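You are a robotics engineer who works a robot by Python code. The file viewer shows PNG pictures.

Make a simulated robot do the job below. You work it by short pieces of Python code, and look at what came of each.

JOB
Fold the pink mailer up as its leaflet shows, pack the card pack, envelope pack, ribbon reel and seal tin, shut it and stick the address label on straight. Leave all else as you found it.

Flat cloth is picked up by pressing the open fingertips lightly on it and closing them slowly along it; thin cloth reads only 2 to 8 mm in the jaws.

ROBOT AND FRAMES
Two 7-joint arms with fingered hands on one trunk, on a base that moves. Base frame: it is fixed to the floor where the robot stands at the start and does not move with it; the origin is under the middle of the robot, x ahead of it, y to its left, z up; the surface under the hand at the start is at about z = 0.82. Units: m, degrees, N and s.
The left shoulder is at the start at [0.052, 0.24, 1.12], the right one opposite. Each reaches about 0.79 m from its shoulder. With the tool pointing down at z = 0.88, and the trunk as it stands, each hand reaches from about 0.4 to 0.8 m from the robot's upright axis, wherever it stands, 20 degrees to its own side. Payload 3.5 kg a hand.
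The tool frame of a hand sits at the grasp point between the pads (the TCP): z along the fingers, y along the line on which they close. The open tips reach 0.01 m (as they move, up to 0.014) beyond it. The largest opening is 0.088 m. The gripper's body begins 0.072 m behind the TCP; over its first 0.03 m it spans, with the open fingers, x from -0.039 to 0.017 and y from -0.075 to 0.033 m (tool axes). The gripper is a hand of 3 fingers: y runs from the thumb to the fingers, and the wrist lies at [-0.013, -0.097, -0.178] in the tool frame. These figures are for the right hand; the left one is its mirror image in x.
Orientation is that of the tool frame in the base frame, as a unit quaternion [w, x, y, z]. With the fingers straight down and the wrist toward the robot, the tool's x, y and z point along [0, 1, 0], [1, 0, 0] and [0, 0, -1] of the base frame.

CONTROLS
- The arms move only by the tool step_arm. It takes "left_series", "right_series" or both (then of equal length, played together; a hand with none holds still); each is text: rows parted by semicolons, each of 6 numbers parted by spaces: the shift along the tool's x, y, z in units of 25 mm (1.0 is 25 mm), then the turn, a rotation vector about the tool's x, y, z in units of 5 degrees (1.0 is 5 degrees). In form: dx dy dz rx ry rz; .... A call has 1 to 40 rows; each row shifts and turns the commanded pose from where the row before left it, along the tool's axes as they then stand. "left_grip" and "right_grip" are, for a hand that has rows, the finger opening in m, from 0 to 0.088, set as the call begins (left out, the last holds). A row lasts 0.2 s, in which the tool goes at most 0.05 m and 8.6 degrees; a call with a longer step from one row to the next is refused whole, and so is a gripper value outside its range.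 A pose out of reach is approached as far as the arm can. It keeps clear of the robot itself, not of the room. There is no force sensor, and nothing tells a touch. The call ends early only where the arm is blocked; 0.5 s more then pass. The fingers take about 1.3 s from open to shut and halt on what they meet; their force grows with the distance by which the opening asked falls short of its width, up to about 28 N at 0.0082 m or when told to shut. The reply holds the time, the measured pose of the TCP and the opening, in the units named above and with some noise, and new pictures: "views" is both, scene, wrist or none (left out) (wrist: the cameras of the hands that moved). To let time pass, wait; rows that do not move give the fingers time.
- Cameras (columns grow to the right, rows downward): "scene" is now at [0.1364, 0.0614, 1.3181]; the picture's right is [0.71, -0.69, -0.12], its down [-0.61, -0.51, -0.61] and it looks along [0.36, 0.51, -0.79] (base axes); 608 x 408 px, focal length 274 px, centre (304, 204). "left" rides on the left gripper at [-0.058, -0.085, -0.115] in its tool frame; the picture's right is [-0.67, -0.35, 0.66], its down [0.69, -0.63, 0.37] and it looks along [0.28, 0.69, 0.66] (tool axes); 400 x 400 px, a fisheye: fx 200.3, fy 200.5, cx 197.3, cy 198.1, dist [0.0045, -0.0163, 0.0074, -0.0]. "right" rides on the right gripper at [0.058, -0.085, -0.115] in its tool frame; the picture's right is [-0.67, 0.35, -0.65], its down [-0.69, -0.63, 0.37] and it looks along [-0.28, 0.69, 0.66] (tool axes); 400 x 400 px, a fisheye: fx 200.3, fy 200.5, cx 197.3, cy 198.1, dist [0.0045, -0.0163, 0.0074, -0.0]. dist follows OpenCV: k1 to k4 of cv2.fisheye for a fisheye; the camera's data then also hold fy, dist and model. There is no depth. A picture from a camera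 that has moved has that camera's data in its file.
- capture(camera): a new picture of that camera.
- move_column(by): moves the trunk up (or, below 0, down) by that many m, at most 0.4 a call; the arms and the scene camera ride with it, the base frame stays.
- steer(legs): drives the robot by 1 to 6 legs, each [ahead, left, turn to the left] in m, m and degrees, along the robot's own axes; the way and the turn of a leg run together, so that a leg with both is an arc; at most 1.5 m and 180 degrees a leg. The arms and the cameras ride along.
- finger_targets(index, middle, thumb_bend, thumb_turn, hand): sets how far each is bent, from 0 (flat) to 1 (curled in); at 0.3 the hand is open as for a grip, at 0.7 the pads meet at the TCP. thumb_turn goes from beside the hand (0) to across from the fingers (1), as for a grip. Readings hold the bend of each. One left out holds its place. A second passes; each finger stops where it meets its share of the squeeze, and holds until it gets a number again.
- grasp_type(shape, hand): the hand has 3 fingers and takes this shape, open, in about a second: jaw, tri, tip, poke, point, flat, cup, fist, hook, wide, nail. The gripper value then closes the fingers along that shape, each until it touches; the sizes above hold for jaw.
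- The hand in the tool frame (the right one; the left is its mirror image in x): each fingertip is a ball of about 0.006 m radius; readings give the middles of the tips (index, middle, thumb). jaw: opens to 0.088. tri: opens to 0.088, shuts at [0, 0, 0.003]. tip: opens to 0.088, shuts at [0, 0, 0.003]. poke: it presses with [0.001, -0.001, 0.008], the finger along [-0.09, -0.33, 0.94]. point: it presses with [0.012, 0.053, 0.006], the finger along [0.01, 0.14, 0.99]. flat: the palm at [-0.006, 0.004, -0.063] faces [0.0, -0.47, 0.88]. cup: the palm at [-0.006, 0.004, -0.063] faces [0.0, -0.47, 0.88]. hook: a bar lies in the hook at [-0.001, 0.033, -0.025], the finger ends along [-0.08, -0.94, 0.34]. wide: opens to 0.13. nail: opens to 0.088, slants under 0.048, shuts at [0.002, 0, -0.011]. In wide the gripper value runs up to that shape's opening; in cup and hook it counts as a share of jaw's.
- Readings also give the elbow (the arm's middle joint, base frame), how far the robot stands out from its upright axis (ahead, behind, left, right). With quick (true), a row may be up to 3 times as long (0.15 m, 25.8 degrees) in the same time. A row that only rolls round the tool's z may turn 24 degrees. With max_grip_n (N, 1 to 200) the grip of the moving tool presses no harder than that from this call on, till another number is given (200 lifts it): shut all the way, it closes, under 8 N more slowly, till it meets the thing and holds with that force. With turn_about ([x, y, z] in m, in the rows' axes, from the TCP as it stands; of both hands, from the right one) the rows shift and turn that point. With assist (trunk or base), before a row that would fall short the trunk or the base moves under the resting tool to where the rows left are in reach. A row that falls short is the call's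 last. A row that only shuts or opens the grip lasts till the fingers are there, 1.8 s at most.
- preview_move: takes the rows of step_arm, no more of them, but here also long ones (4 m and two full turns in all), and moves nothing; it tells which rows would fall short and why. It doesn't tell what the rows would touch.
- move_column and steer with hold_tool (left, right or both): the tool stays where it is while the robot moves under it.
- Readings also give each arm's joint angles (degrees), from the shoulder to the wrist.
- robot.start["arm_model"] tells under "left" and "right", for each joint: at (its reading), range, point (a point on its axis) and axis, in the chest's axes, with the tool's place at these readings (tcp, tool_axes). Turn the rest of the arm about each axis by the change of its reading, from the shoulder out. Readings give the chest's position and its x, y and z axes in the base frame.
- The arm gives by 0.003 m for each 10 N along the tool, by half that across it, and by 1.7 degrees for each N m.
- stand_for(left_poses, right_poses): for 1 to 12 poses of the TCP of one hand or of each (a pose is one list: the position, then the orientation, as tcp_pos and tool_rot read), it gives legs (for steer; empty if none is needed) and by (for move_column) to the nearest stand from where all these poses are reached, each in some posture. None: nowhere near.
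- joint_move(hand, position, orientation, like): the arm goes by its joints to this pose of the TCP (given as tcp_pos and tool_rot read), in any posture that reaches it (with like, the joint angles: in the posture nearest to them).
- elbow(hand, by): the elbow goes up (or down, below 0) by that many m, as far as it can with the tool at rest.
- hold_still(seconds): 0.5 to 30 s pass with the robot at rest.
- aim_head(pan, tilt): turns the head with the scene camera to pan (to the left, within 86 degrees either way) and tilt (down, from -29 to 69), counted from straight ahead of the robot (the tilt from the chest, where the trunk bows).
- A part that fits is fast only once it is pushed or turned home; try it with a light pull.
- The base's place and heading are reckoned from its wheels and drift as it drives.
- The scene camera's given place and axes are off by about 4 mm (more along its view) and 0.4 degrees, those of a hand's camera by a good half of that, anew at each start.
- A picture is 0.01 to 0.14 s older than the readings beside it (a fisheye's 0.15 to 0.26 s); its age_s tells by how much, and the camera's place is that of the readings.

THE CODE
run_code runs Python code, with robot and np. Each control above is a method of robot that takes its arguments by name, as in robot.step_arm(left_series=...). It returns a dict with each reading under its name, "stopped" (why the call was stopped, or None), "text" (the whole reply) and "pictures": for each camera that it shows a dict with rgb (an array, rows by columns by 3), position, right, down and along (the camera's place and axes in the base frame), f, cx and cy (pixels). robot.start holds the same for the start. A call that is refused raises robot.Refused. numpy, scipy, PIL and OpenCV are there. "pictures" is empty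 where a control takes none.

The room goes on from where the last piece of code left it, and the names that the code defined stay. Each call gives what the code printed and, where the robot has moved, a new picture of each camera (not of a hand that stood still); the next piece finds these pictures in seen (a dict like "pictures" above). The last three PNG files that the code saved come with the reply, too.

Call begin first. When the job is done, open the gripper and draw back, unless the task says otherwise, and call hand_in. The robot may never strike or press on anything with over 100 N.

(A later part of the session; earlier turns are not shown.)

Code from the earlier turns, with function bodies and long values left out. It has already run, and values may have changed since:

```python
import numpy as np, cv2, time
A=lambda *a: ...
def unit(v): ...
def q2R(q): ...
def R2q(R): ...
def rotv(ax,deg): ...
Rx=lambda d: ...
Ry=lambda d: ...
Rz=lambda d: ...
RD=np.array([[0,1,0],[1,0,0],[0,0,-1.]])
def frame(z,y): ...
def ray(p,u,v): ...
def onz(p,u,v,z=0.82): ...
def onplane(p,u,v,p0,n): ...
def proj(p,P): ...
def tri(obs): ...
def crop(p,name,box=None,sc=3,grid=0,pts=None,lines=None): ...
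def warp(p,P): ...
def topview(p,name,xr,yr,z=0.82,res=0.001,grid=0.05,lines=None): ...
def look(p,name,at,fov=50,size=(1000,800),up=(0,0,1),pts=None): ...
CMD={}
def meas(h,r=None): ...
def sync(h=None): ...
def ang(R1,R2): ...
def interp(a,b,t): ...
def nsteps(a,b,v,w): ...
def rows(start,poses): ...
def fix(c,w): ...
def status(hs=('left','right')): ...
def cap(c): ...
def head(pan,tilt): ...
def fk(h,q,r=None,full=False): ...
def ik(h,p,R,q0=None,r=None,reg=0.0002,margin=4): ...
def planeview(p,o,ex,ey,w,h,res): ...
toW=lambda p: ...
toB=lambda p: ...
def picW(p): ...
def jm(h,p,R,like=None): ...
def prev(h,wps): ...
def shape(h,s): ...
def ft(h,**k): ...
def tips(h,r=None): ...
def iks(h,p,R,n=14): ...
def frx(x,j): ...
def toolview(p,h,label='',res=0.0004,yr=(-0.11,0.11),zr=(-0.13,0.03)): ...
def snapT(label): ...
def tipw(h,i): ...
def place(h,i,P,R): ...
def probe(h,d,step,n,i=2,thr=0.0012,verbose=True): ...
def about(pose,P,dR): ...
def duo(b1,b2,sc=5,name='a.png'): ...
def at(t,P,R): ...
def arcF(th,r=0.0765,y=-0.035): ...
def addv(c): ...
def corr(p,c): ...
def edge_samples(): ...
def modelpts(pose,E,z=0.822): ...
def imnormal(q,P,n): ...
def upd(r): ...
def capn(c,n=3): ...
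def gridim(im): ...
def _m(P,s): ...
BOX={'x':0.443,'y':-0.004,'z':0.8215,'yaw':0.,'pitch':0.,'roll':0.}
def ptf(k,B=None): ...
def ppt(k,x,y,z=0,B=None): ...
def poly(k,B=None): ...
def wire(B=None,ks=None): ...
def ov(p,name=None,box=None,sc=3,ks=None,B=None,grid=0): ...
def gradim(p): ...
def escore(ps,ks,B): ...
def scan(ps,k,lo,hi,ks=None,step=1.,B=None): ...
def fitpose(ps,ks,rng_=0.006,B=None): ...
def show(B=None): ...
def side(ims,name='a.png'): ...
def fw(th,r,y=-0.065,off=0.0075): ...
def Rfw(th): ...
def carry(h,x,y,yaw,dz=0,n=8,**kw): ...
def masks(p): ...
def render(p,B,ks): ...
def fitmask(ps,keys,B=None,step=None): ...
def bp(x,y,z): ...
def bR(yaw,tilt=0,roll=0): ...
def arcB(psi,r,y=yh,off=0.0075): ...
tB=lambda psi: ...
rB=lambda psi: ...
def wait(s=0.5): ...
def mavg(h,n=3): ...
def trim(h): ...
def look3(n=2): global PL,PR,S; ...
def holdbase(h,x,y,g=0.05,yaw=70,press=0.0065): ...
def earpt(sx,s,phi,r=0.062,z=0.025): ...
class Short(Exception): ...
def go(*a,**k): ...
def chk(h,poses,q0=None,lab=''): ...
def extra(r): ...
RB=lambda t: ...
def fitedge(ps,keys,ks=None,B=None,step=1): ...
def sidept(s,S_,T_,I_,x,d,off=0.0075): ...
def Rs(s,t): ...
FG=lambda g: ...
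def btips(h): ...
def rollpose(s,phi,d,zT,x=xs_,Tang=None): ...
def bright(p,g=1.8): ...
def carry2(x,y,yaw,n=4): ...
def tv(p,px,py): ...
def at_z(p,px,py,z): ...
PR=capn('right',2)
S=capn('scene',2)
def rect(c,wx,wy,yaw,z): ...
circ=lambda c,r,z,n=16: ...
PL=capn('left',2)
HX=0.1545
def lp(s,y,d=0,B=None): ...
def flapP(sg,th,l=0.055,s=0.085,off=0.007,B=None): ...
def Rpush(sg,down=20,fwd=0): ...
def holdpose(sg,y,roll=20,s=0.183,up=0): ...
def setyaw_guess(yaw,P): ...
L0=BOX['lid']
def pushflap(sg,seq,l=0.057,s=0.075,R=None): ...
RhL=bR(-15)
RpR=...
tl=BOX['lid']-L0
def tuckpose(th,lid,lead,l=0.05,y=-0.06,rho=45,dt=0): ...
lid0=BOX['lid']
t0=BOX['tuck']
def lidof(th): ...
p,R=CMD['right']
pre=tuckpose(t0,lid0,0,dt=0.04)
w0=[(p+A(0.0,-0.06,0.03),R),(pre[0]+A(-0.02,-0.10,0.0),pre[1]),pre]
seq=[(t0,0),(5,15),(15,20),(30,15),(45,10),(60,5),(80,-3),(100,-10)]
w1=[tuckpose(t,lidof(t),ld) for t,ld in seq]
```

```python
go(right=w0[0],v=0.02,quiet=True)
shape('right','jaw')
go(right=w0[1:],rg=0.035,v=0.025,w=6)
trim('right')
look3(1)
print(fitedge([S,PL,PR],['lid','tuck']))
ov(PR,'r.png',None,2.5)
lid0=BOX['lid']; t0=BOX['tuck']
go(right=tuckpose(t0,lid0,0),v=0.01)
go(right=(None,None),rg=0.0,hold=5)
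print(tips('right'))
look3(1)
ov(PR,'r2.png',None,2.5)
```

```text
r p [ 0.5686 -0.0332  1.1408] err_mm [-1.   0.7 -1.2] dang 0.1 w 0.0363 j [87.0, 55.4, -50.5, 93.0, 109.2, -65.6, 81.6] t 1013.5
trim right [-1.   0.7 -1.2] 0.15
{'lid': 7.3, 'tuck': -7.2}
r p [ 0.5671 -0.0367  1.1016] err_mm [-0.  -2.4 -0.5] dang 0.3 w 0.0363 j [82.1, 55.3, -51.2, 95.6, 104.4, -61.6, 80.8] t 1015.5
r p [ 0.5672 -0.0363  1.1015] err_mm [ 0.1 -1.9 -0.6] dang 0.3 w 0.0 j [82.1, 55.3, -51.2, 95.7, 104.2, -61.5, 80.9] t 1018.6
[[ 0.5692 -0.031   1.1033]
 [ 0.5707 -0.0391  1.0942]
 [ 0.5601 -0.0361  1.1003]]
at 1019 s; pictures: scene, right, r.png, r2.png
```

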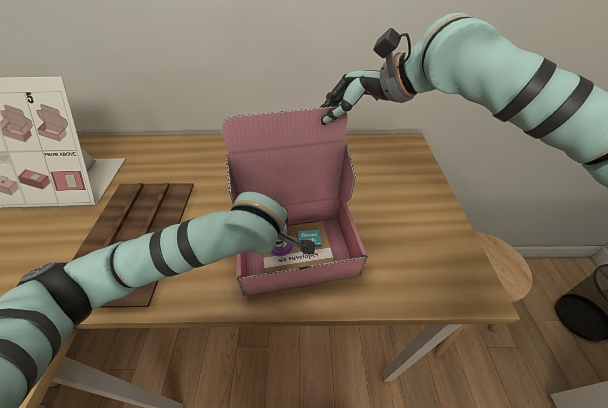

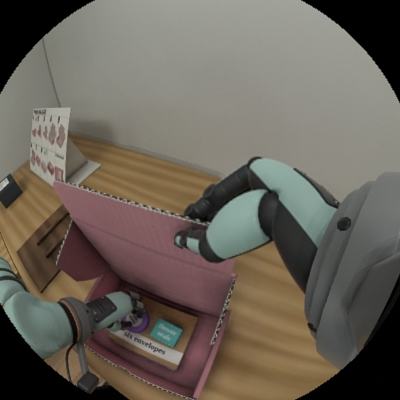

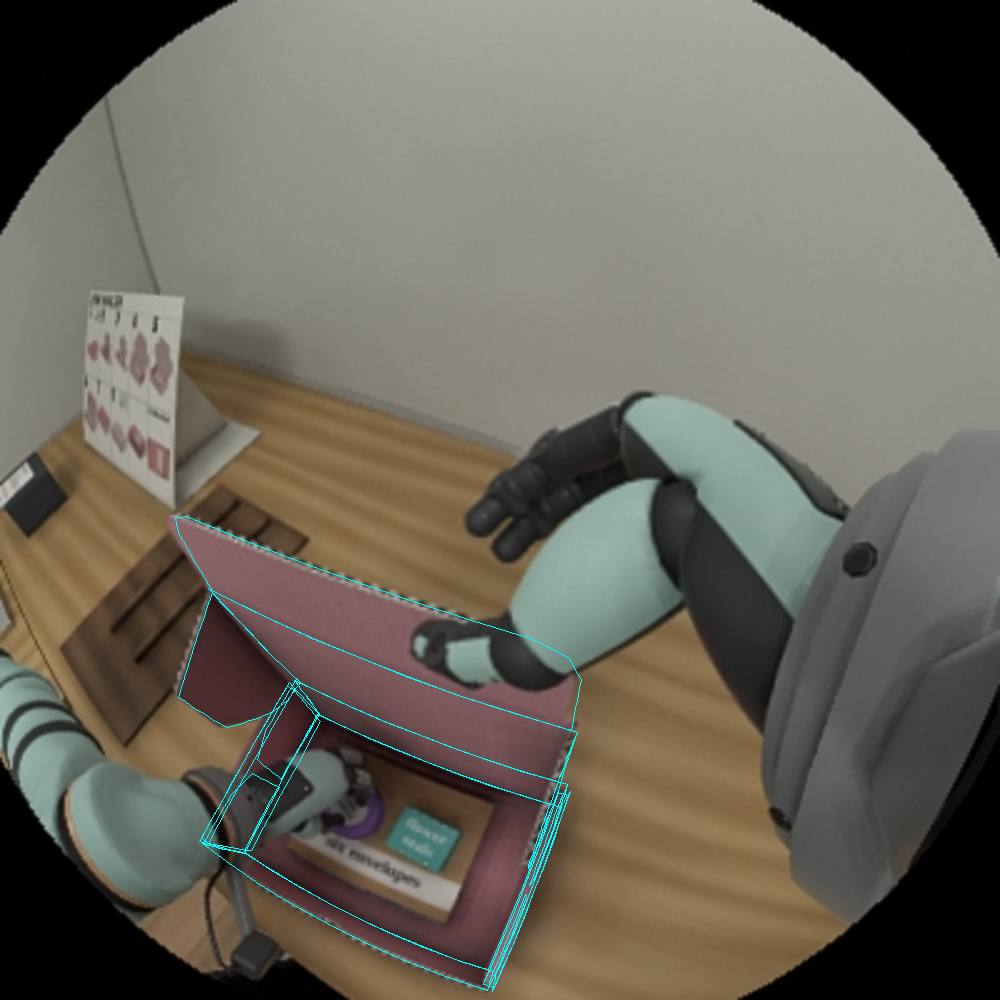

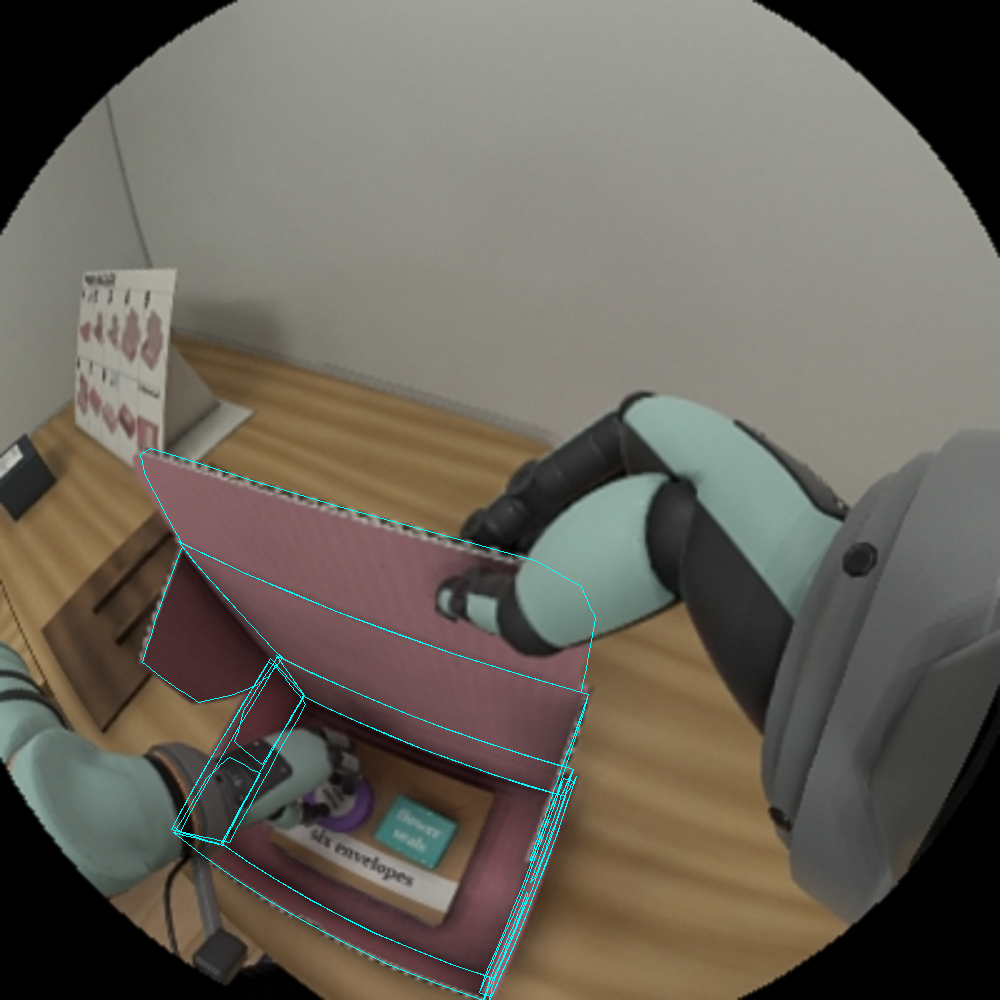

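```python
def foldtuck(seq):
    go(right=[tuckpose(t,lidof(t)+ex,ld) for t,ld,ex in seq],v=0.006,w=4,hold=2)
    t,ld,ex=seq[-1]; BOX.update(tuck=t,lid=lidof(t)+ex)
    look3(1)
    print(seq[-1],round(BOX['lid'],1),fitmask([S,PL,PR],['x','y','yaw','lid','tuck']),fitedge([S,PL,PR],['lid','tuck']))
foldtuck([(0,10,3),(8,20,6),(15,22,6)])
ov(PR,'r.png',None,2.5); ov(S,'s.png',(150,30,470,330),3)
```

```text
r p [ 0.5453 -0.0412  1.0984] err_mm [-0.6 -3.  -0.7] dang 0.2 w 0.0 j [54.5, 53.4, -36.2, 117.0, 41.4, -32.5, 80.2] t 1021.7
(15, 22, 6) 7.6 {'x': 0.4764, 'y': 0.0127, 'yaw': 10.5, 'lid': 10.0, 'tuck': 6.0} {'lid': 10.5, 'tuck': 3.7}
at 1022 s; pictures: scene, right, r.png, s.png
```

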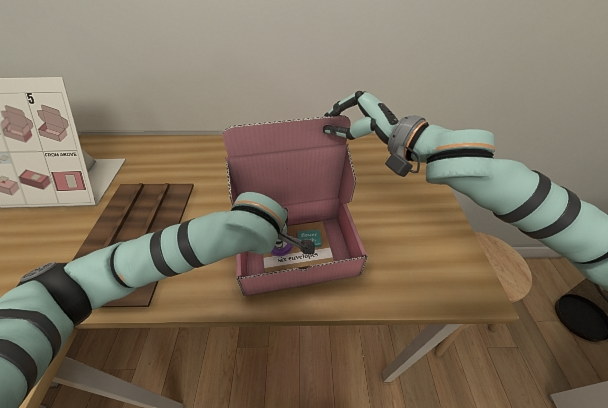

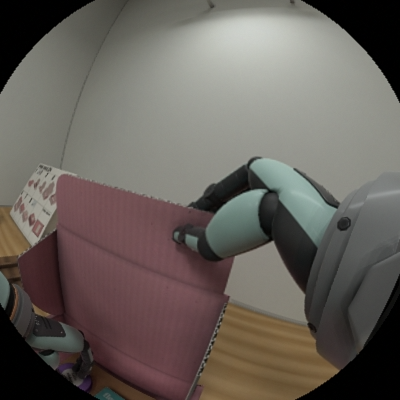

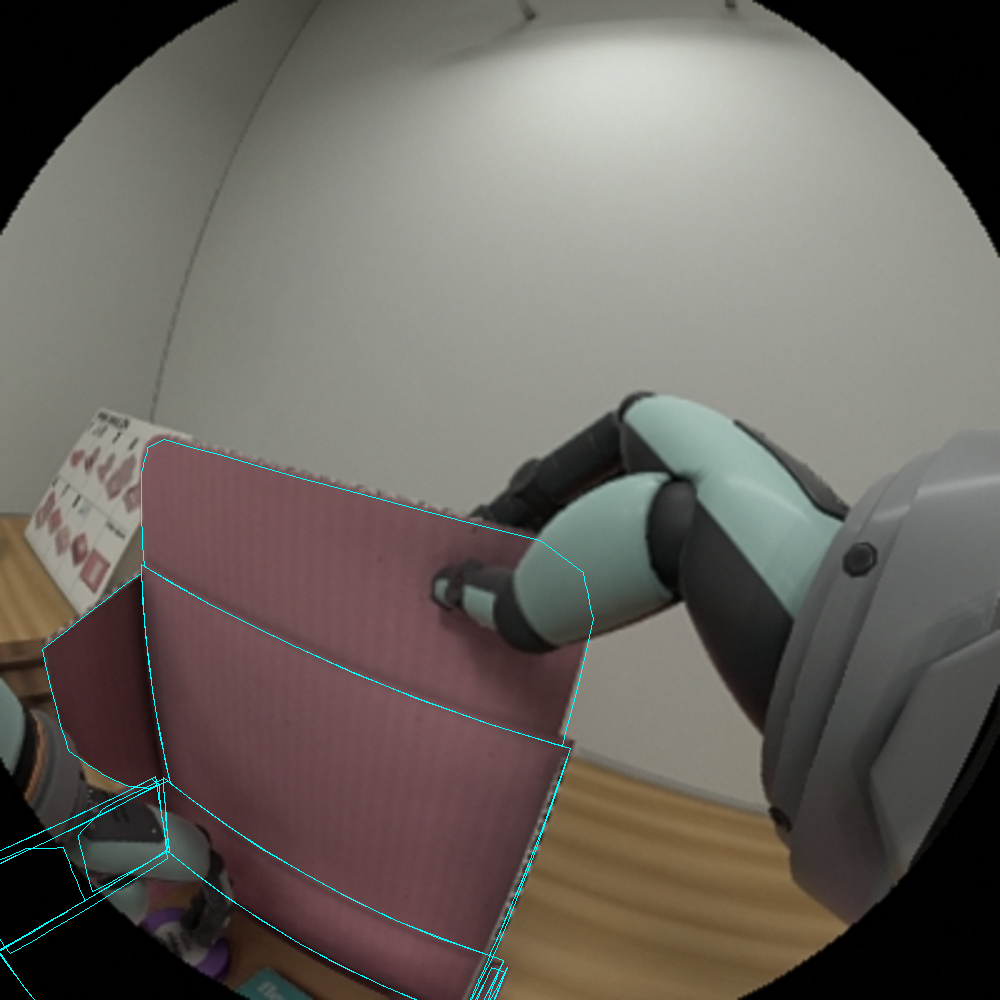

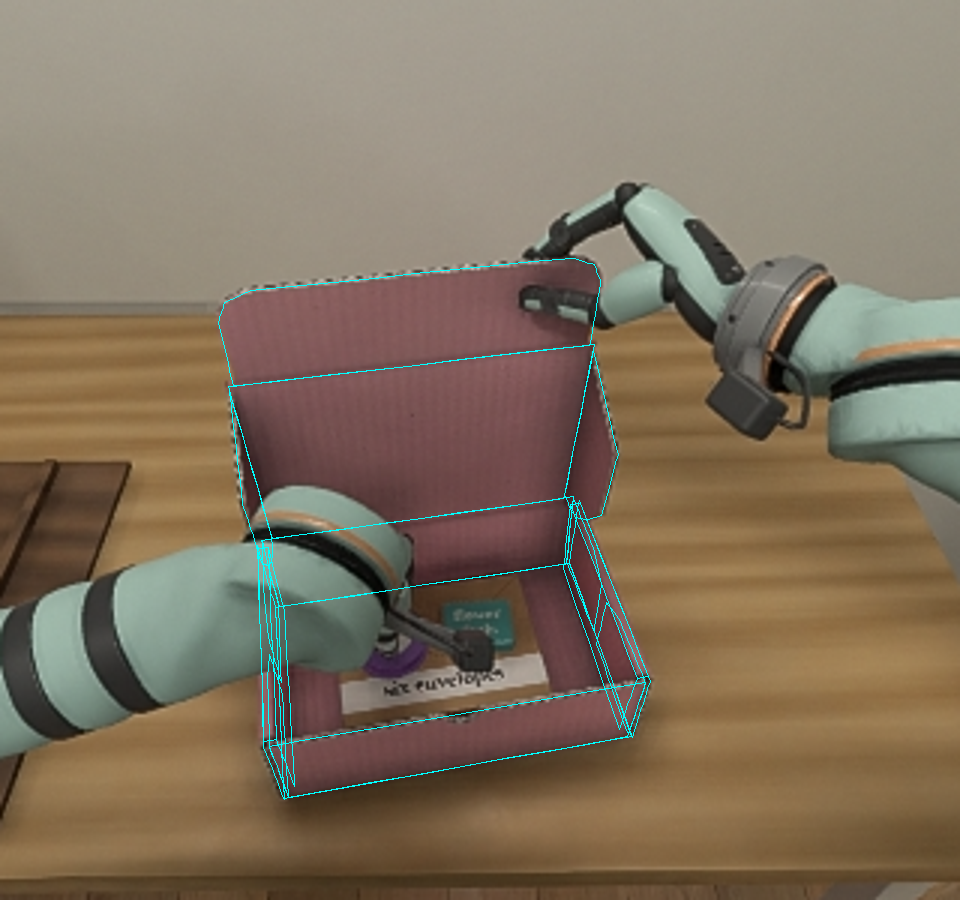

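```python
foldtuck([(25,22,5),(35,19,4),(45,15,3)])
ov(PR,'r.png',None,2.5); ov(S,'s.png',(150,30,470,330),3)
```

```text
r p [ 0.5532 -0.0388  1.0935] err_mm [-2.4 -3.1  3.8] dang 0.3 w 0.0 j [47.0, 46.3, -32.4, 113.5, 25.6, -19.3, 70.8] t 1023.2
(45, 15, 3) -2.2 {'x': 0.4758, 'y': 0.0137, 'yaw': 10.4, 'lid': 2.4, 'tuck': 29.6} {'lid': 2.5, 'tuck': 28.6}
at 1023 s; pictures: scene, right, r.png, s.png
```

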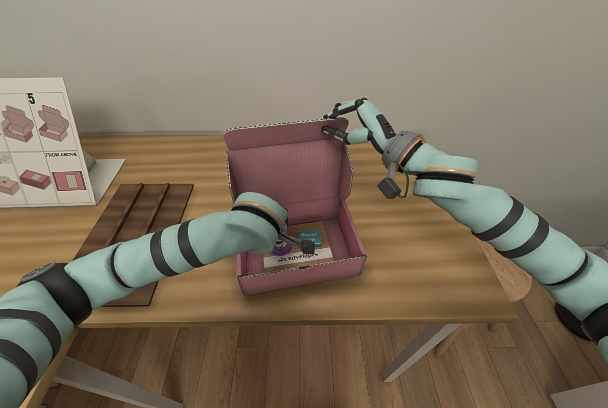

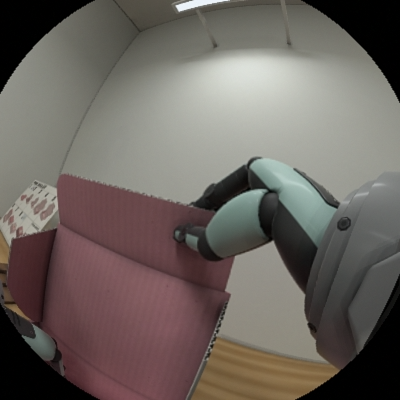

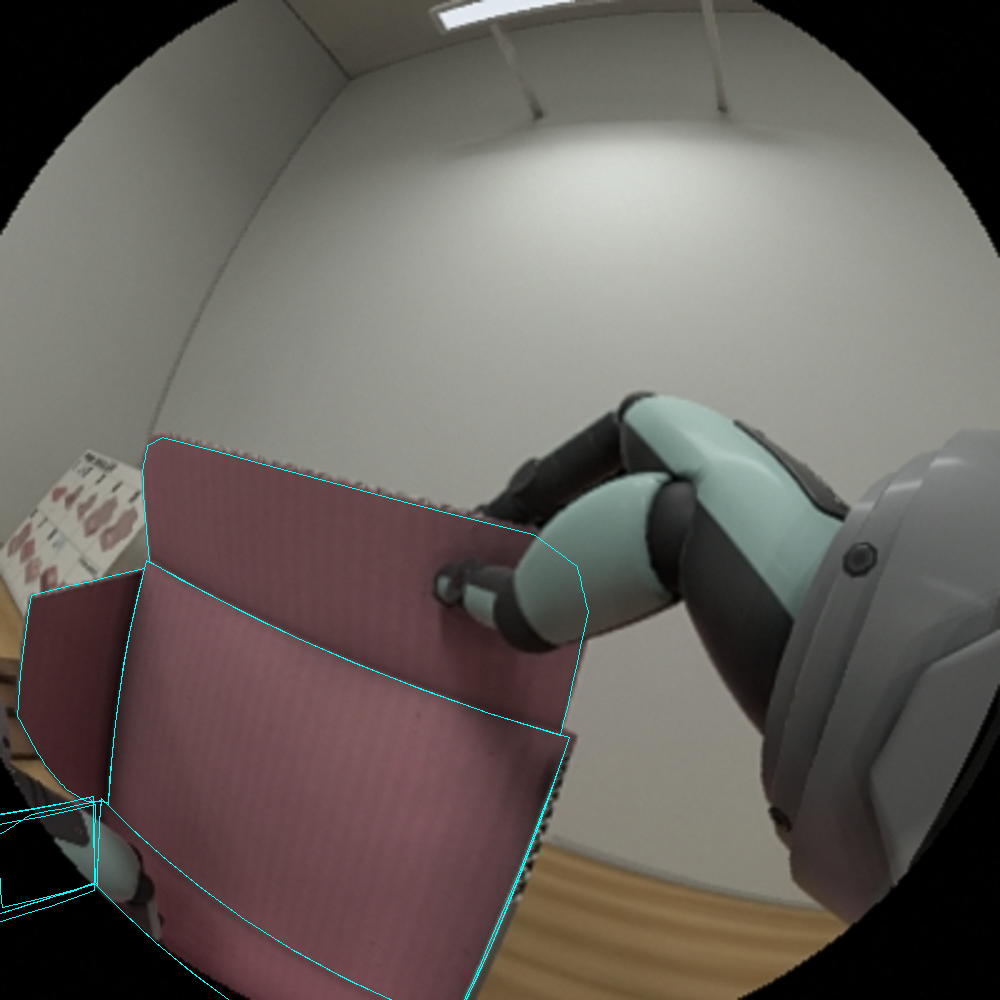

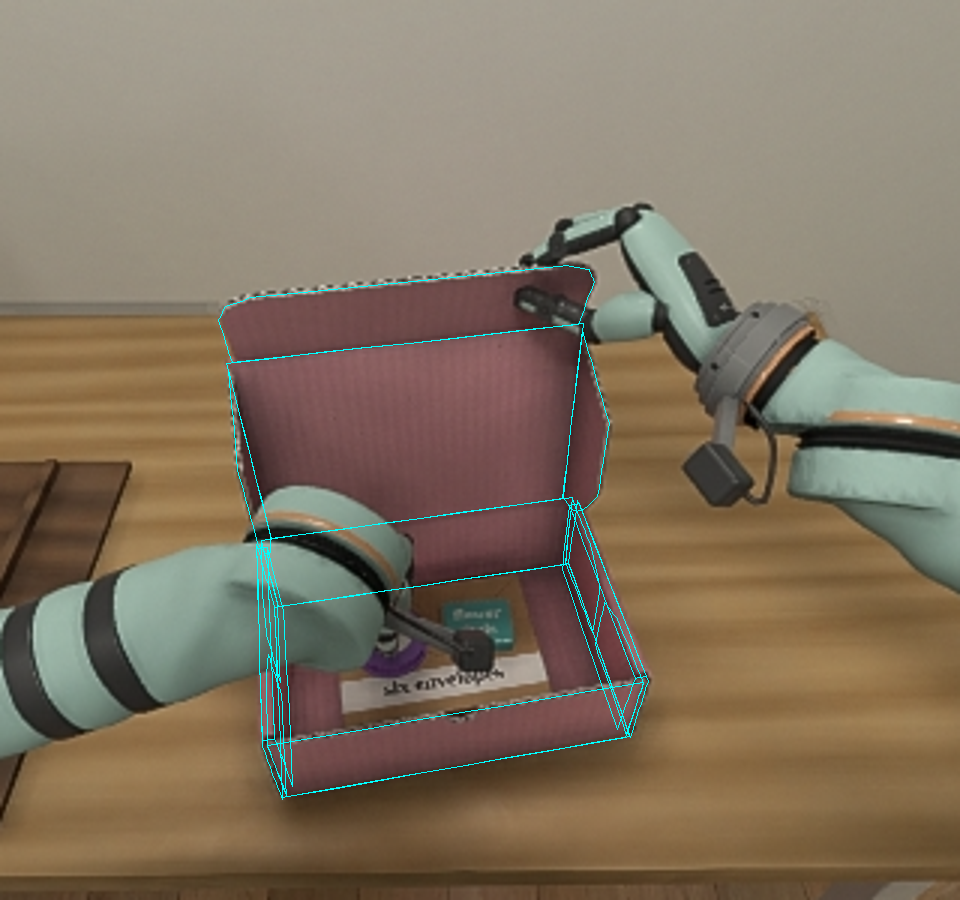

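```python
foldtuck([(55,10,2),(65,6,1),(75,2,0)])
foldtuck([(85,-2,0),(95,-6,0)])
ov(PR,'r.png',None,2.5); ov(S,'s.png',(150,30,470,330),3)
```

```text
r p [ 0.5596 -0.037   1.0729] err_mm [-1.  -3.   2.1] dang 0.7 w 0.0 j [41.2, 39.6, -30.2, 108.2, 13.4, -5.1, 60.8] t 1024.8
(75, 2, 0) -9.3 {'x': 0.4747, 'y': 0.0139, 'yaw': 10.7, 'lid': -10.4, 'tuck': 73.8} {'lid': -9.8, 'tuck': 74.1}
r p [ 0.555  -0.0383  1.055 ] err_mm [-0.4 -4.2  0.9] dang 0.4 w 0.0 j [35.8, 32.7, -27.6, 102.7, 2.5, 12.2, 49.0] t 1026.3
(95, -6, 0) -9.8 {'x': 0.4759, 'y': 0.0128, 'yaw': 10.6, 'lid': -10.0, 'tuck': 95.9} {'lid': -9.1, 'tuck': 96.4}
at 1026 s; pictures: scene, right, left, r.png, s.png
```

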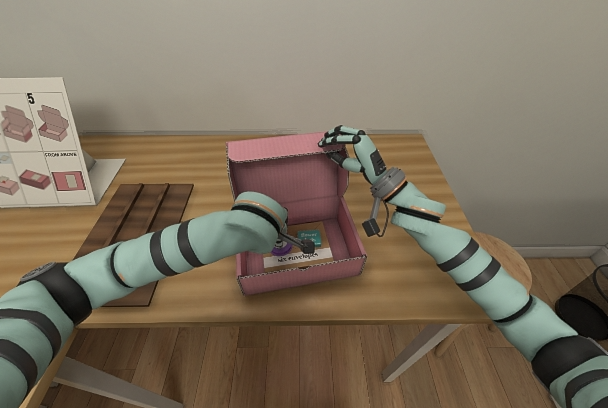

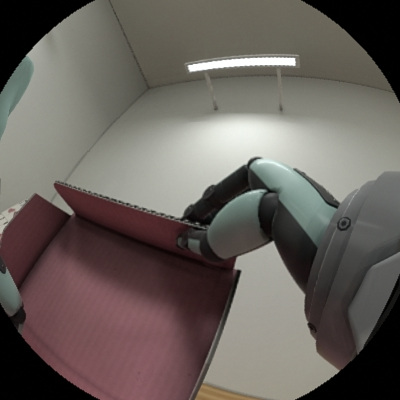

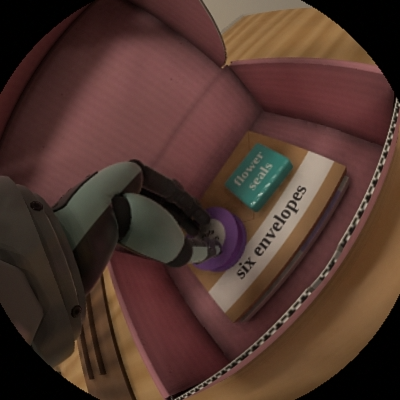

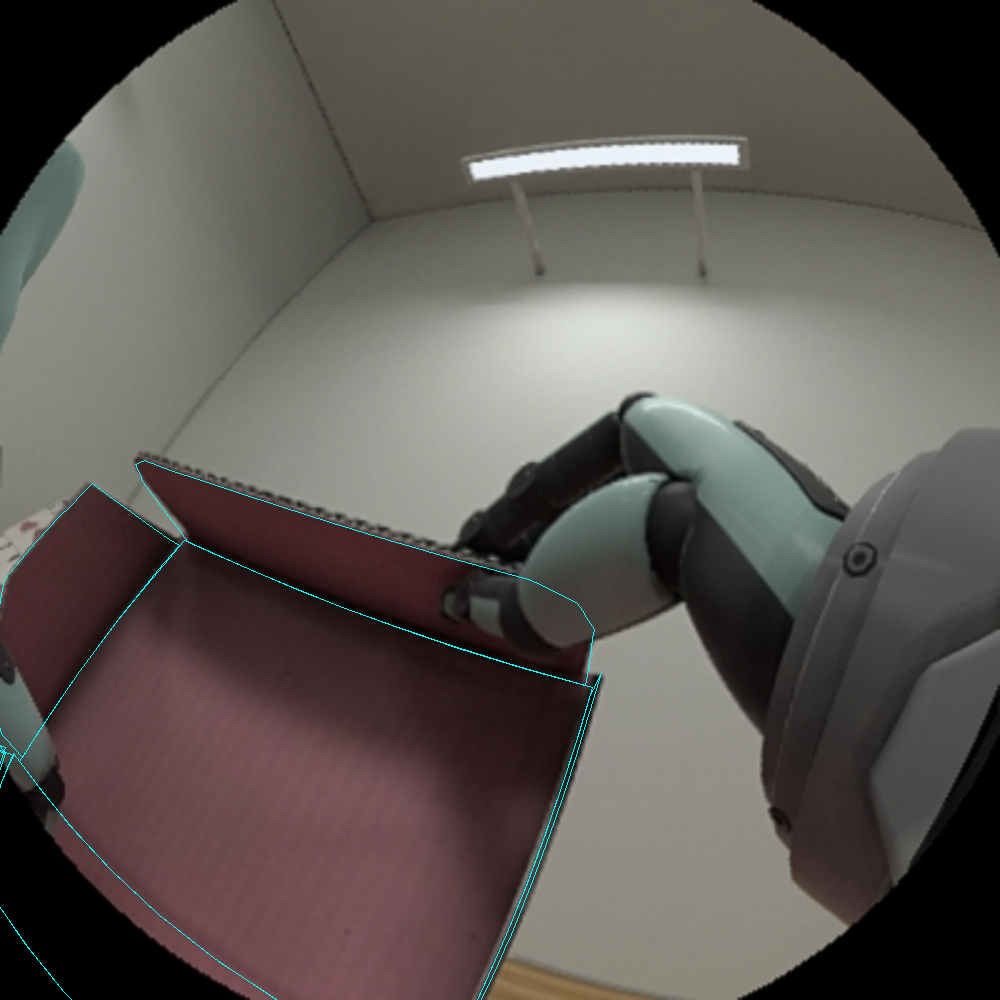

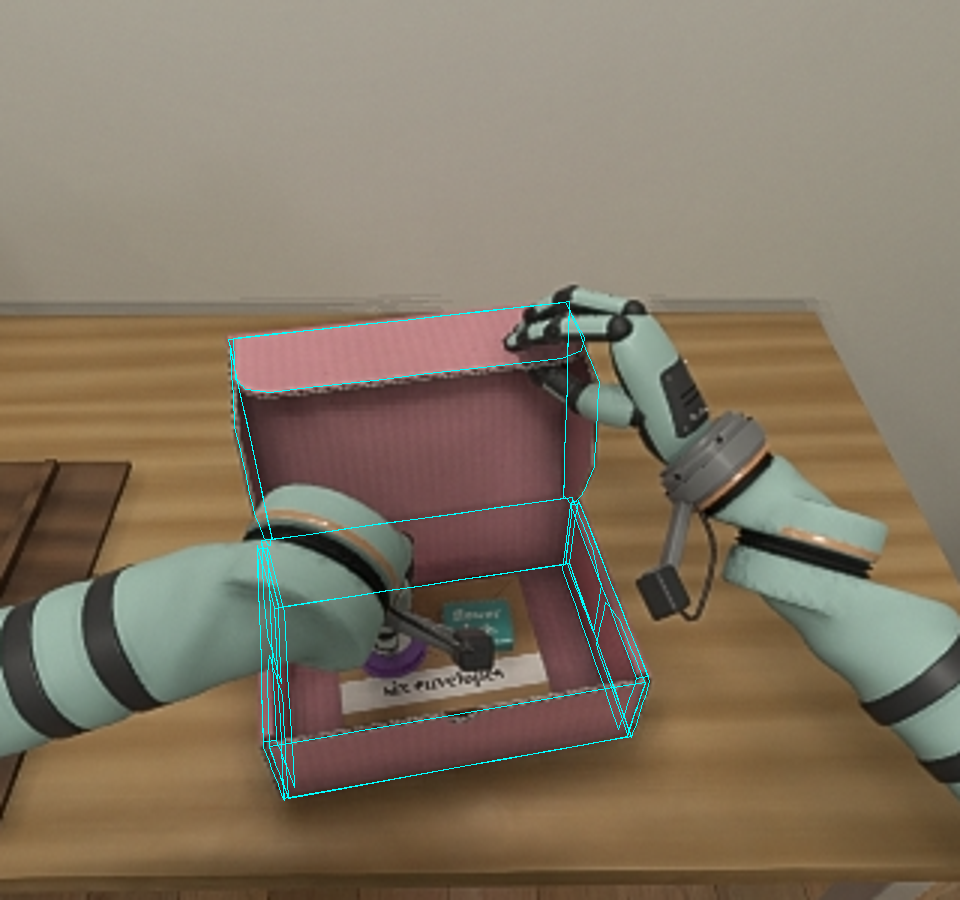

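```python
foldtuck([(102,-10,0)])
def tp(th,lid,lead,**k): return tuckpose(th,lid,lead,**k)
go(right=[tp(90,-7,-6),tp(78,-3,-4),tp(66,3,-2)],v=0.006,w=4,hold=1)
BOX.update(tuck=66,lid=3); look3(1)
print(fitmask([S,PL,PR],['x','y','yaw','lid','tuck']),fitedge([S,PL,PR],['lid','tuck']))
wpull=[tp(66,l,ld) for l,ld in[(15,-8),(27,-14),(38,-19),(49,-24)]]
print(prev('right',wpull)); chk('right',wpull)
for yw,ti in[(90,0),(85,5),(80,8)]:
    Rs_=Rz(BOX['yaw'])@Ry(-ti)@Rz(yw)@RD
    chk('right',[(bp(0.098,-0.025,0.05),Rs_)],q0=[60,45,-50,90,80,-60,20],lab='stop %d %d'%(yw,ti))
ov(S,'s.png',(150,30,470,330),3)
```

```text
r p [ 0.5538 -0.0373  1.049 ] err_mm [-1.5 -1.8  1.2] dang 0.6 w 0.0 j [35.0, 31.2, -27.1, 100.3, -0.3, 17.9, 45.4] t 1027.2
(102, -10, 0) -9.5 {'x': 0.476, 'y': 0.0129, 'yaw': 10.7, 'lid': -10.3, 'tuck': 102.4} {'lid': -9.2, 'tuck': 102.9}
r p [ 0.5275 -0.0417  1.0729] err_mm [-0.  -1.1  0.4] dang 0.3 w 0.0 j [36.0, 40.6, -27.9, 116.3, 14.7, -9.8, 61.2] t 1029.1
{'x': 0.4757, 'y': 0.0137, 'yaw': 11.0, 'lid': 2.4, 'tuck': 70.8} {'lid': 2.7, 'tuck': 70.6}
every row is in reach
True
 [ 28.  38. -26. 120.   8.  -3.  55.] err 0.0000 wrist [ 0.38 -0.21  1.01]
 [ 20.  35. -25. 121.   2.   7.  48.] err 0.0000 wrist [ 0.35 -0.21  0.98]
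 [ 13.  33. -26. 120.  -5.  20.  39.] err 0.0000 wrist [ 0.33 -0.21  0.94]
 [  9.  30. -26. 115. -11.  34.  30.] err 0.0000 wrist [ 0.32 -0.22  0.9 ]
stop 90 0 [ 78.  18. -49.  44. 121. -91. -43.] err 0.0000 wrist [ 0.61 -0.08  1.05]
stop 85 5 [ 75.  24. -54.  57. 116. -78. -39.] err 0.0000 wrist [ 0.58 -0.09  1.05]
stop 80 8 [ 74.  28. -56.  65. 110. -70. -34.] err 0.0000 wrist [ 0.57 -0.09  1.05]
at 1029 s; pictures: scene, right, left, s.png
```

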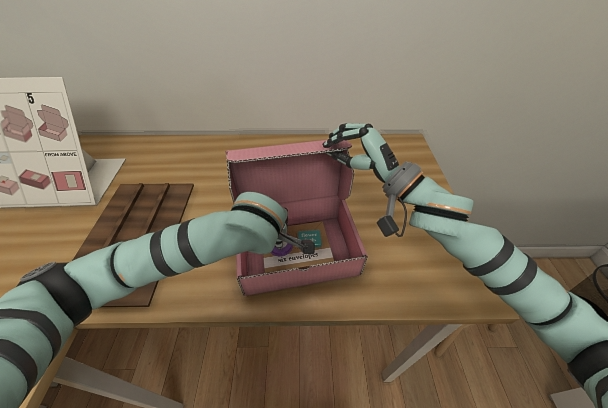

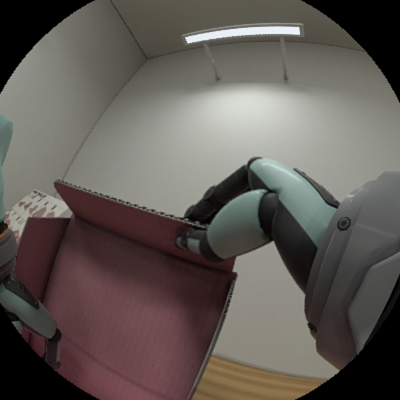

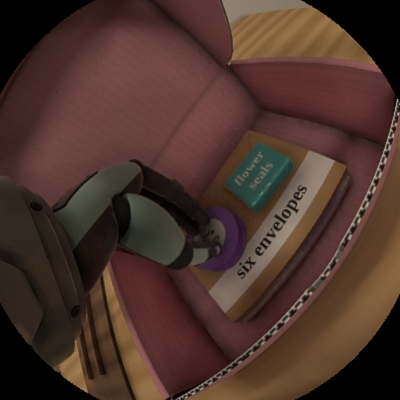

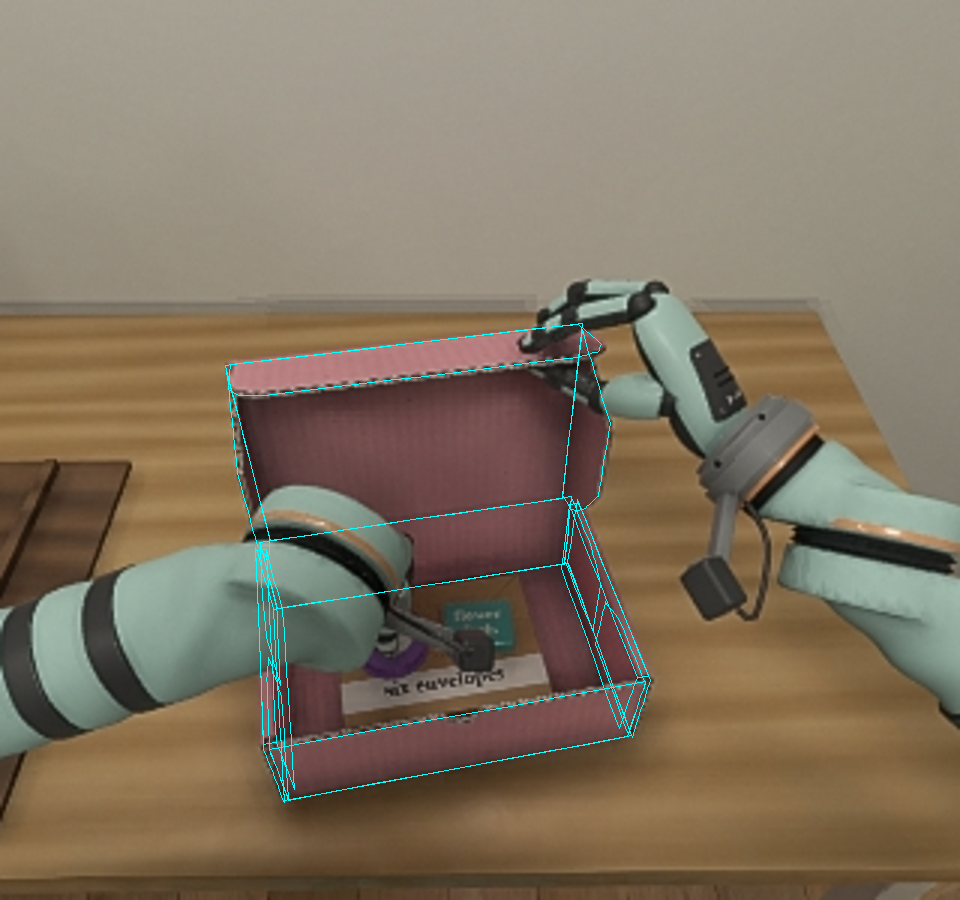

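```python
wl=[(A(0.478,0.05,0.88),RhL),(A(0.470,0.051,0.91),RhL),(bp(-0.035,0.05,0.11),RhL),(bp(-0.05,0.13,0.115),Rz(-30)@Rx(-15)@RD),(A(0.44,0.26,0.99),Rz(-30)@Rx(-15)@RD)]
if prev('left',wl): go(left=wl,v=0.015)
look3(1); print(fitmask([S,PL,PR],['x','y','yaw','lid','tuck']))
go(right=[tp(68,10,-5),tp(70,18,-10),tp(70,27,-15)],v=0.008,w=4,hold=1)
BOX.update(lid=27,tuck=72)
look3(1); print(fitmask([S,PL,PR],['x','y','yaw','lid','tuck']),fitedge([S,PL,PR],['lid','tuck','DL','DR']))
ov(S,'s.png',(150,30,470,330),3); ov(PL,'l.png',None,2.5)
```

```text
every row is in reach
l p [0.4413 0.2603 0.9878] err_mm [ 1.3  0.3 -2.2] dang 0.5 w 0.0151 j [28.5, 66.9, -2.6, 119.8, 112.1, -90.5, 42.7] t 1035.0
{'x': 0.4791, 'y': 0.014, 'yaw': 10.5, 'lid': 3.7, 'tuck': 69.4}
r p [ 0.4627 -0.0561  1.0394] err_mm [-1.1 -4.   3.3] dang 0.8 w 0.0 j [19.0, 33.9, -24.6, 119.7, -1.2, 12.6, 44.3] t 1037.5
{'x': 0.478, 'y': 0.0144, 'yaw': 11.0, 'lid': 26.2, 'tuck': 72.6} {'lid': 26.2, 'tuck': 72.9, 'DL': 89.2, 'DR': 91.6}
at 1038 s; pictures: scene, right, left, s.png, l.png
```

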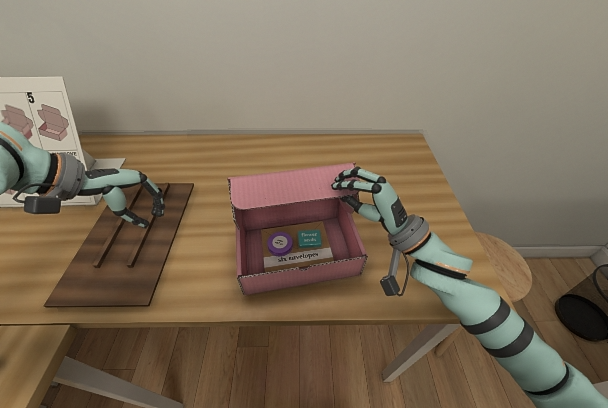

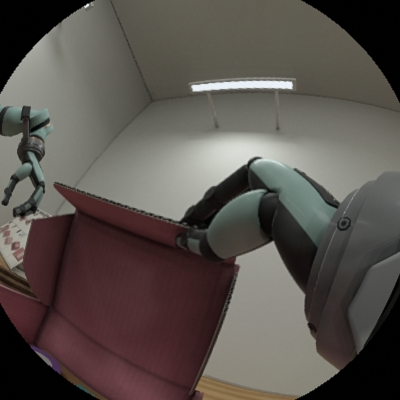

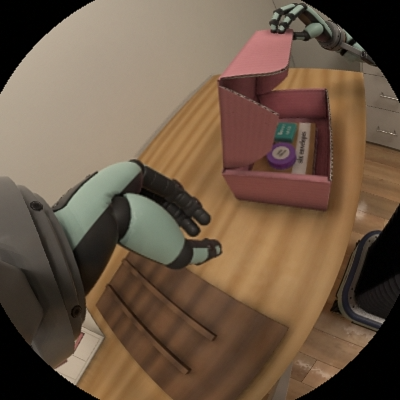

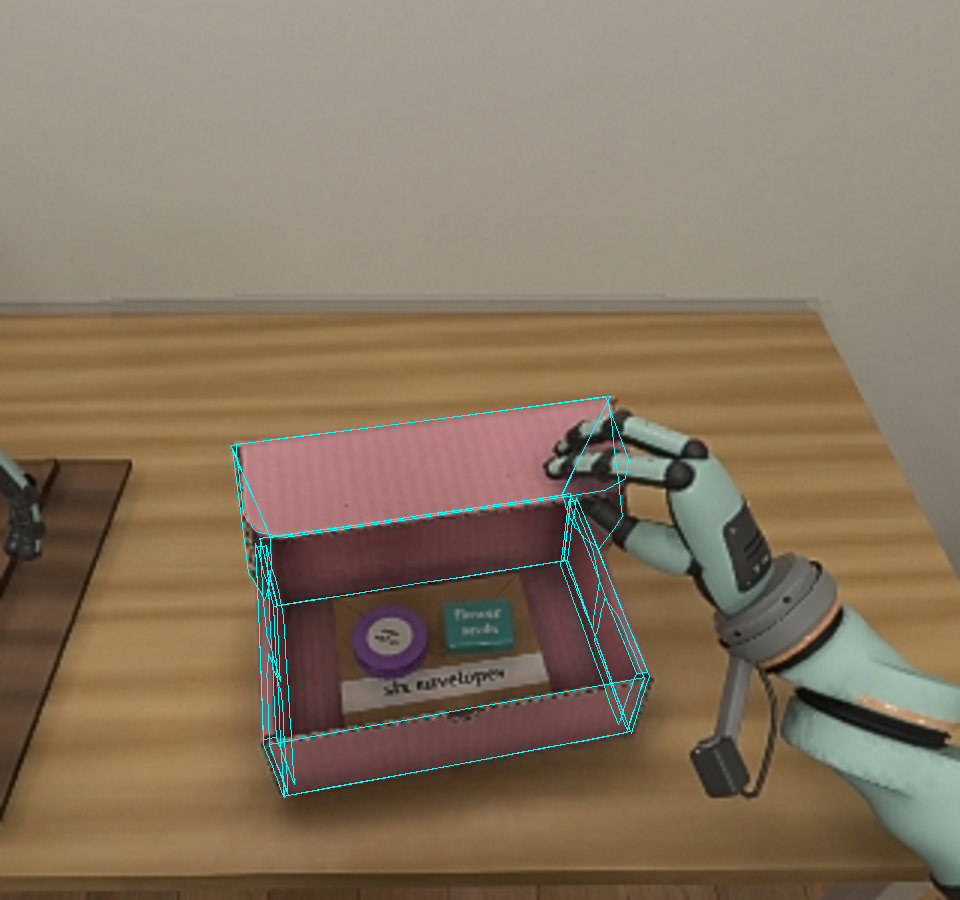

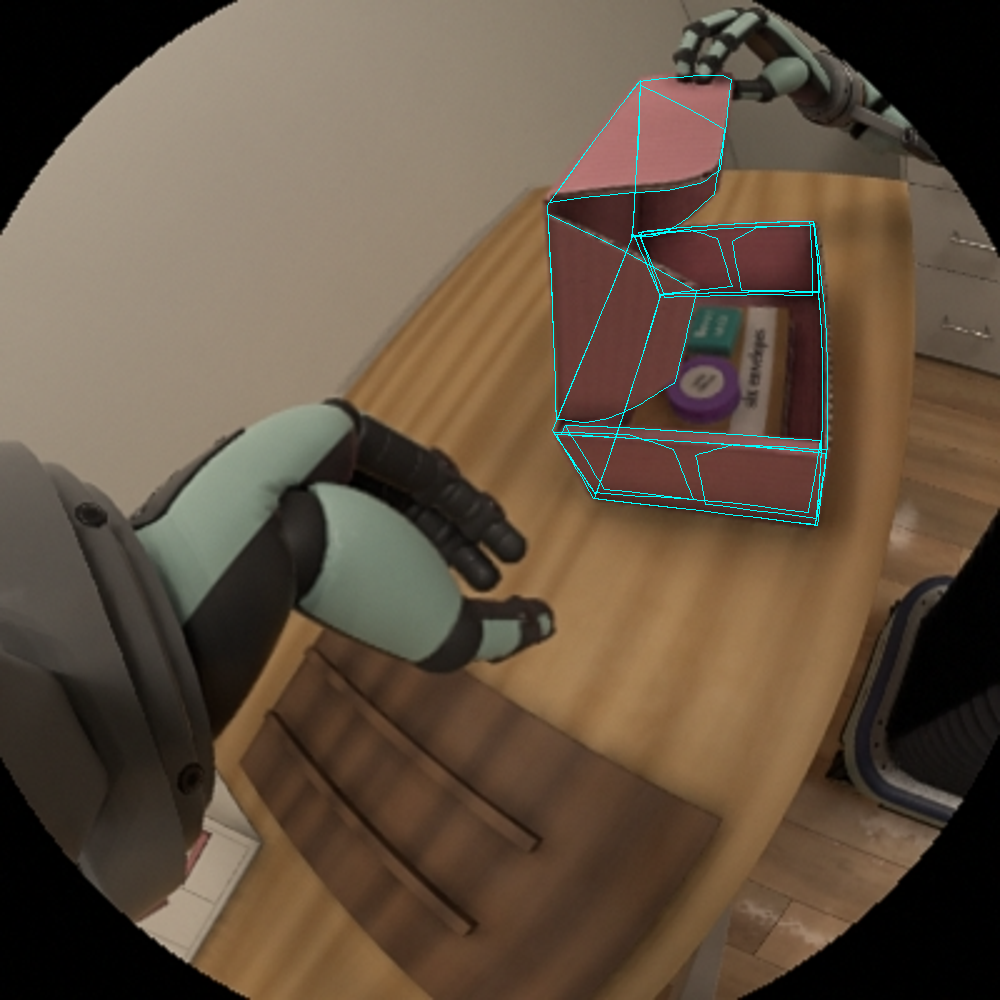

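```python
W2=[tp(70,38,-20),tp(70,49,-25)]
print([np.round(p+R@A(0.058,-0.085,-0.115),3) for p,R in W2],[np.round(p+R@A(-0.013,-0.097,-0.178),3) for p,R in W2])
go(right=W2,v=0.008,w=4,hold=1)
BOX.update(lid=49,tuck=72)
look3(2); print(fitmask([S,PL,PR],['x','y','yaw','lid','tuck']),fitedge([S,PL,PR],['x','B','F','lid','tuck']))
ov(S,'s.png',(150,100,470,330),3); ov(PL,'l.png',(200,0,400,230),4); crop(PL,'l2.png',(200,0,400,230),4)
```

```text
[array([ 0.318, -0.121,  0.941]), array([ 0.307, -0.123,  0.9  ])] [array([ 0.341, -0.213,  0.928]), array([ 0.331, -0.215,  0.888])]
r p [ 0.4212 -0.0616  0.9857] err_mm [ 1.5 -1.4  1.4] dang 0.6 w 0.0 j [9.1, 28.8, -25.0, 112.6, -15.0, 39.8, 29.1] t 1039.9
{'x': 0.4904, 'y': 0.0175, 'yaw': 11.6, 'lid': 53.7, 'tuck': 56.0} {'x': 0.4909, 'B': 86.3, 'F': 90.3, 'lid': 54.5, 'tuck': 53.3}
at 1040 s; pictures: scene, right, s.png, l.png, l2.png
```

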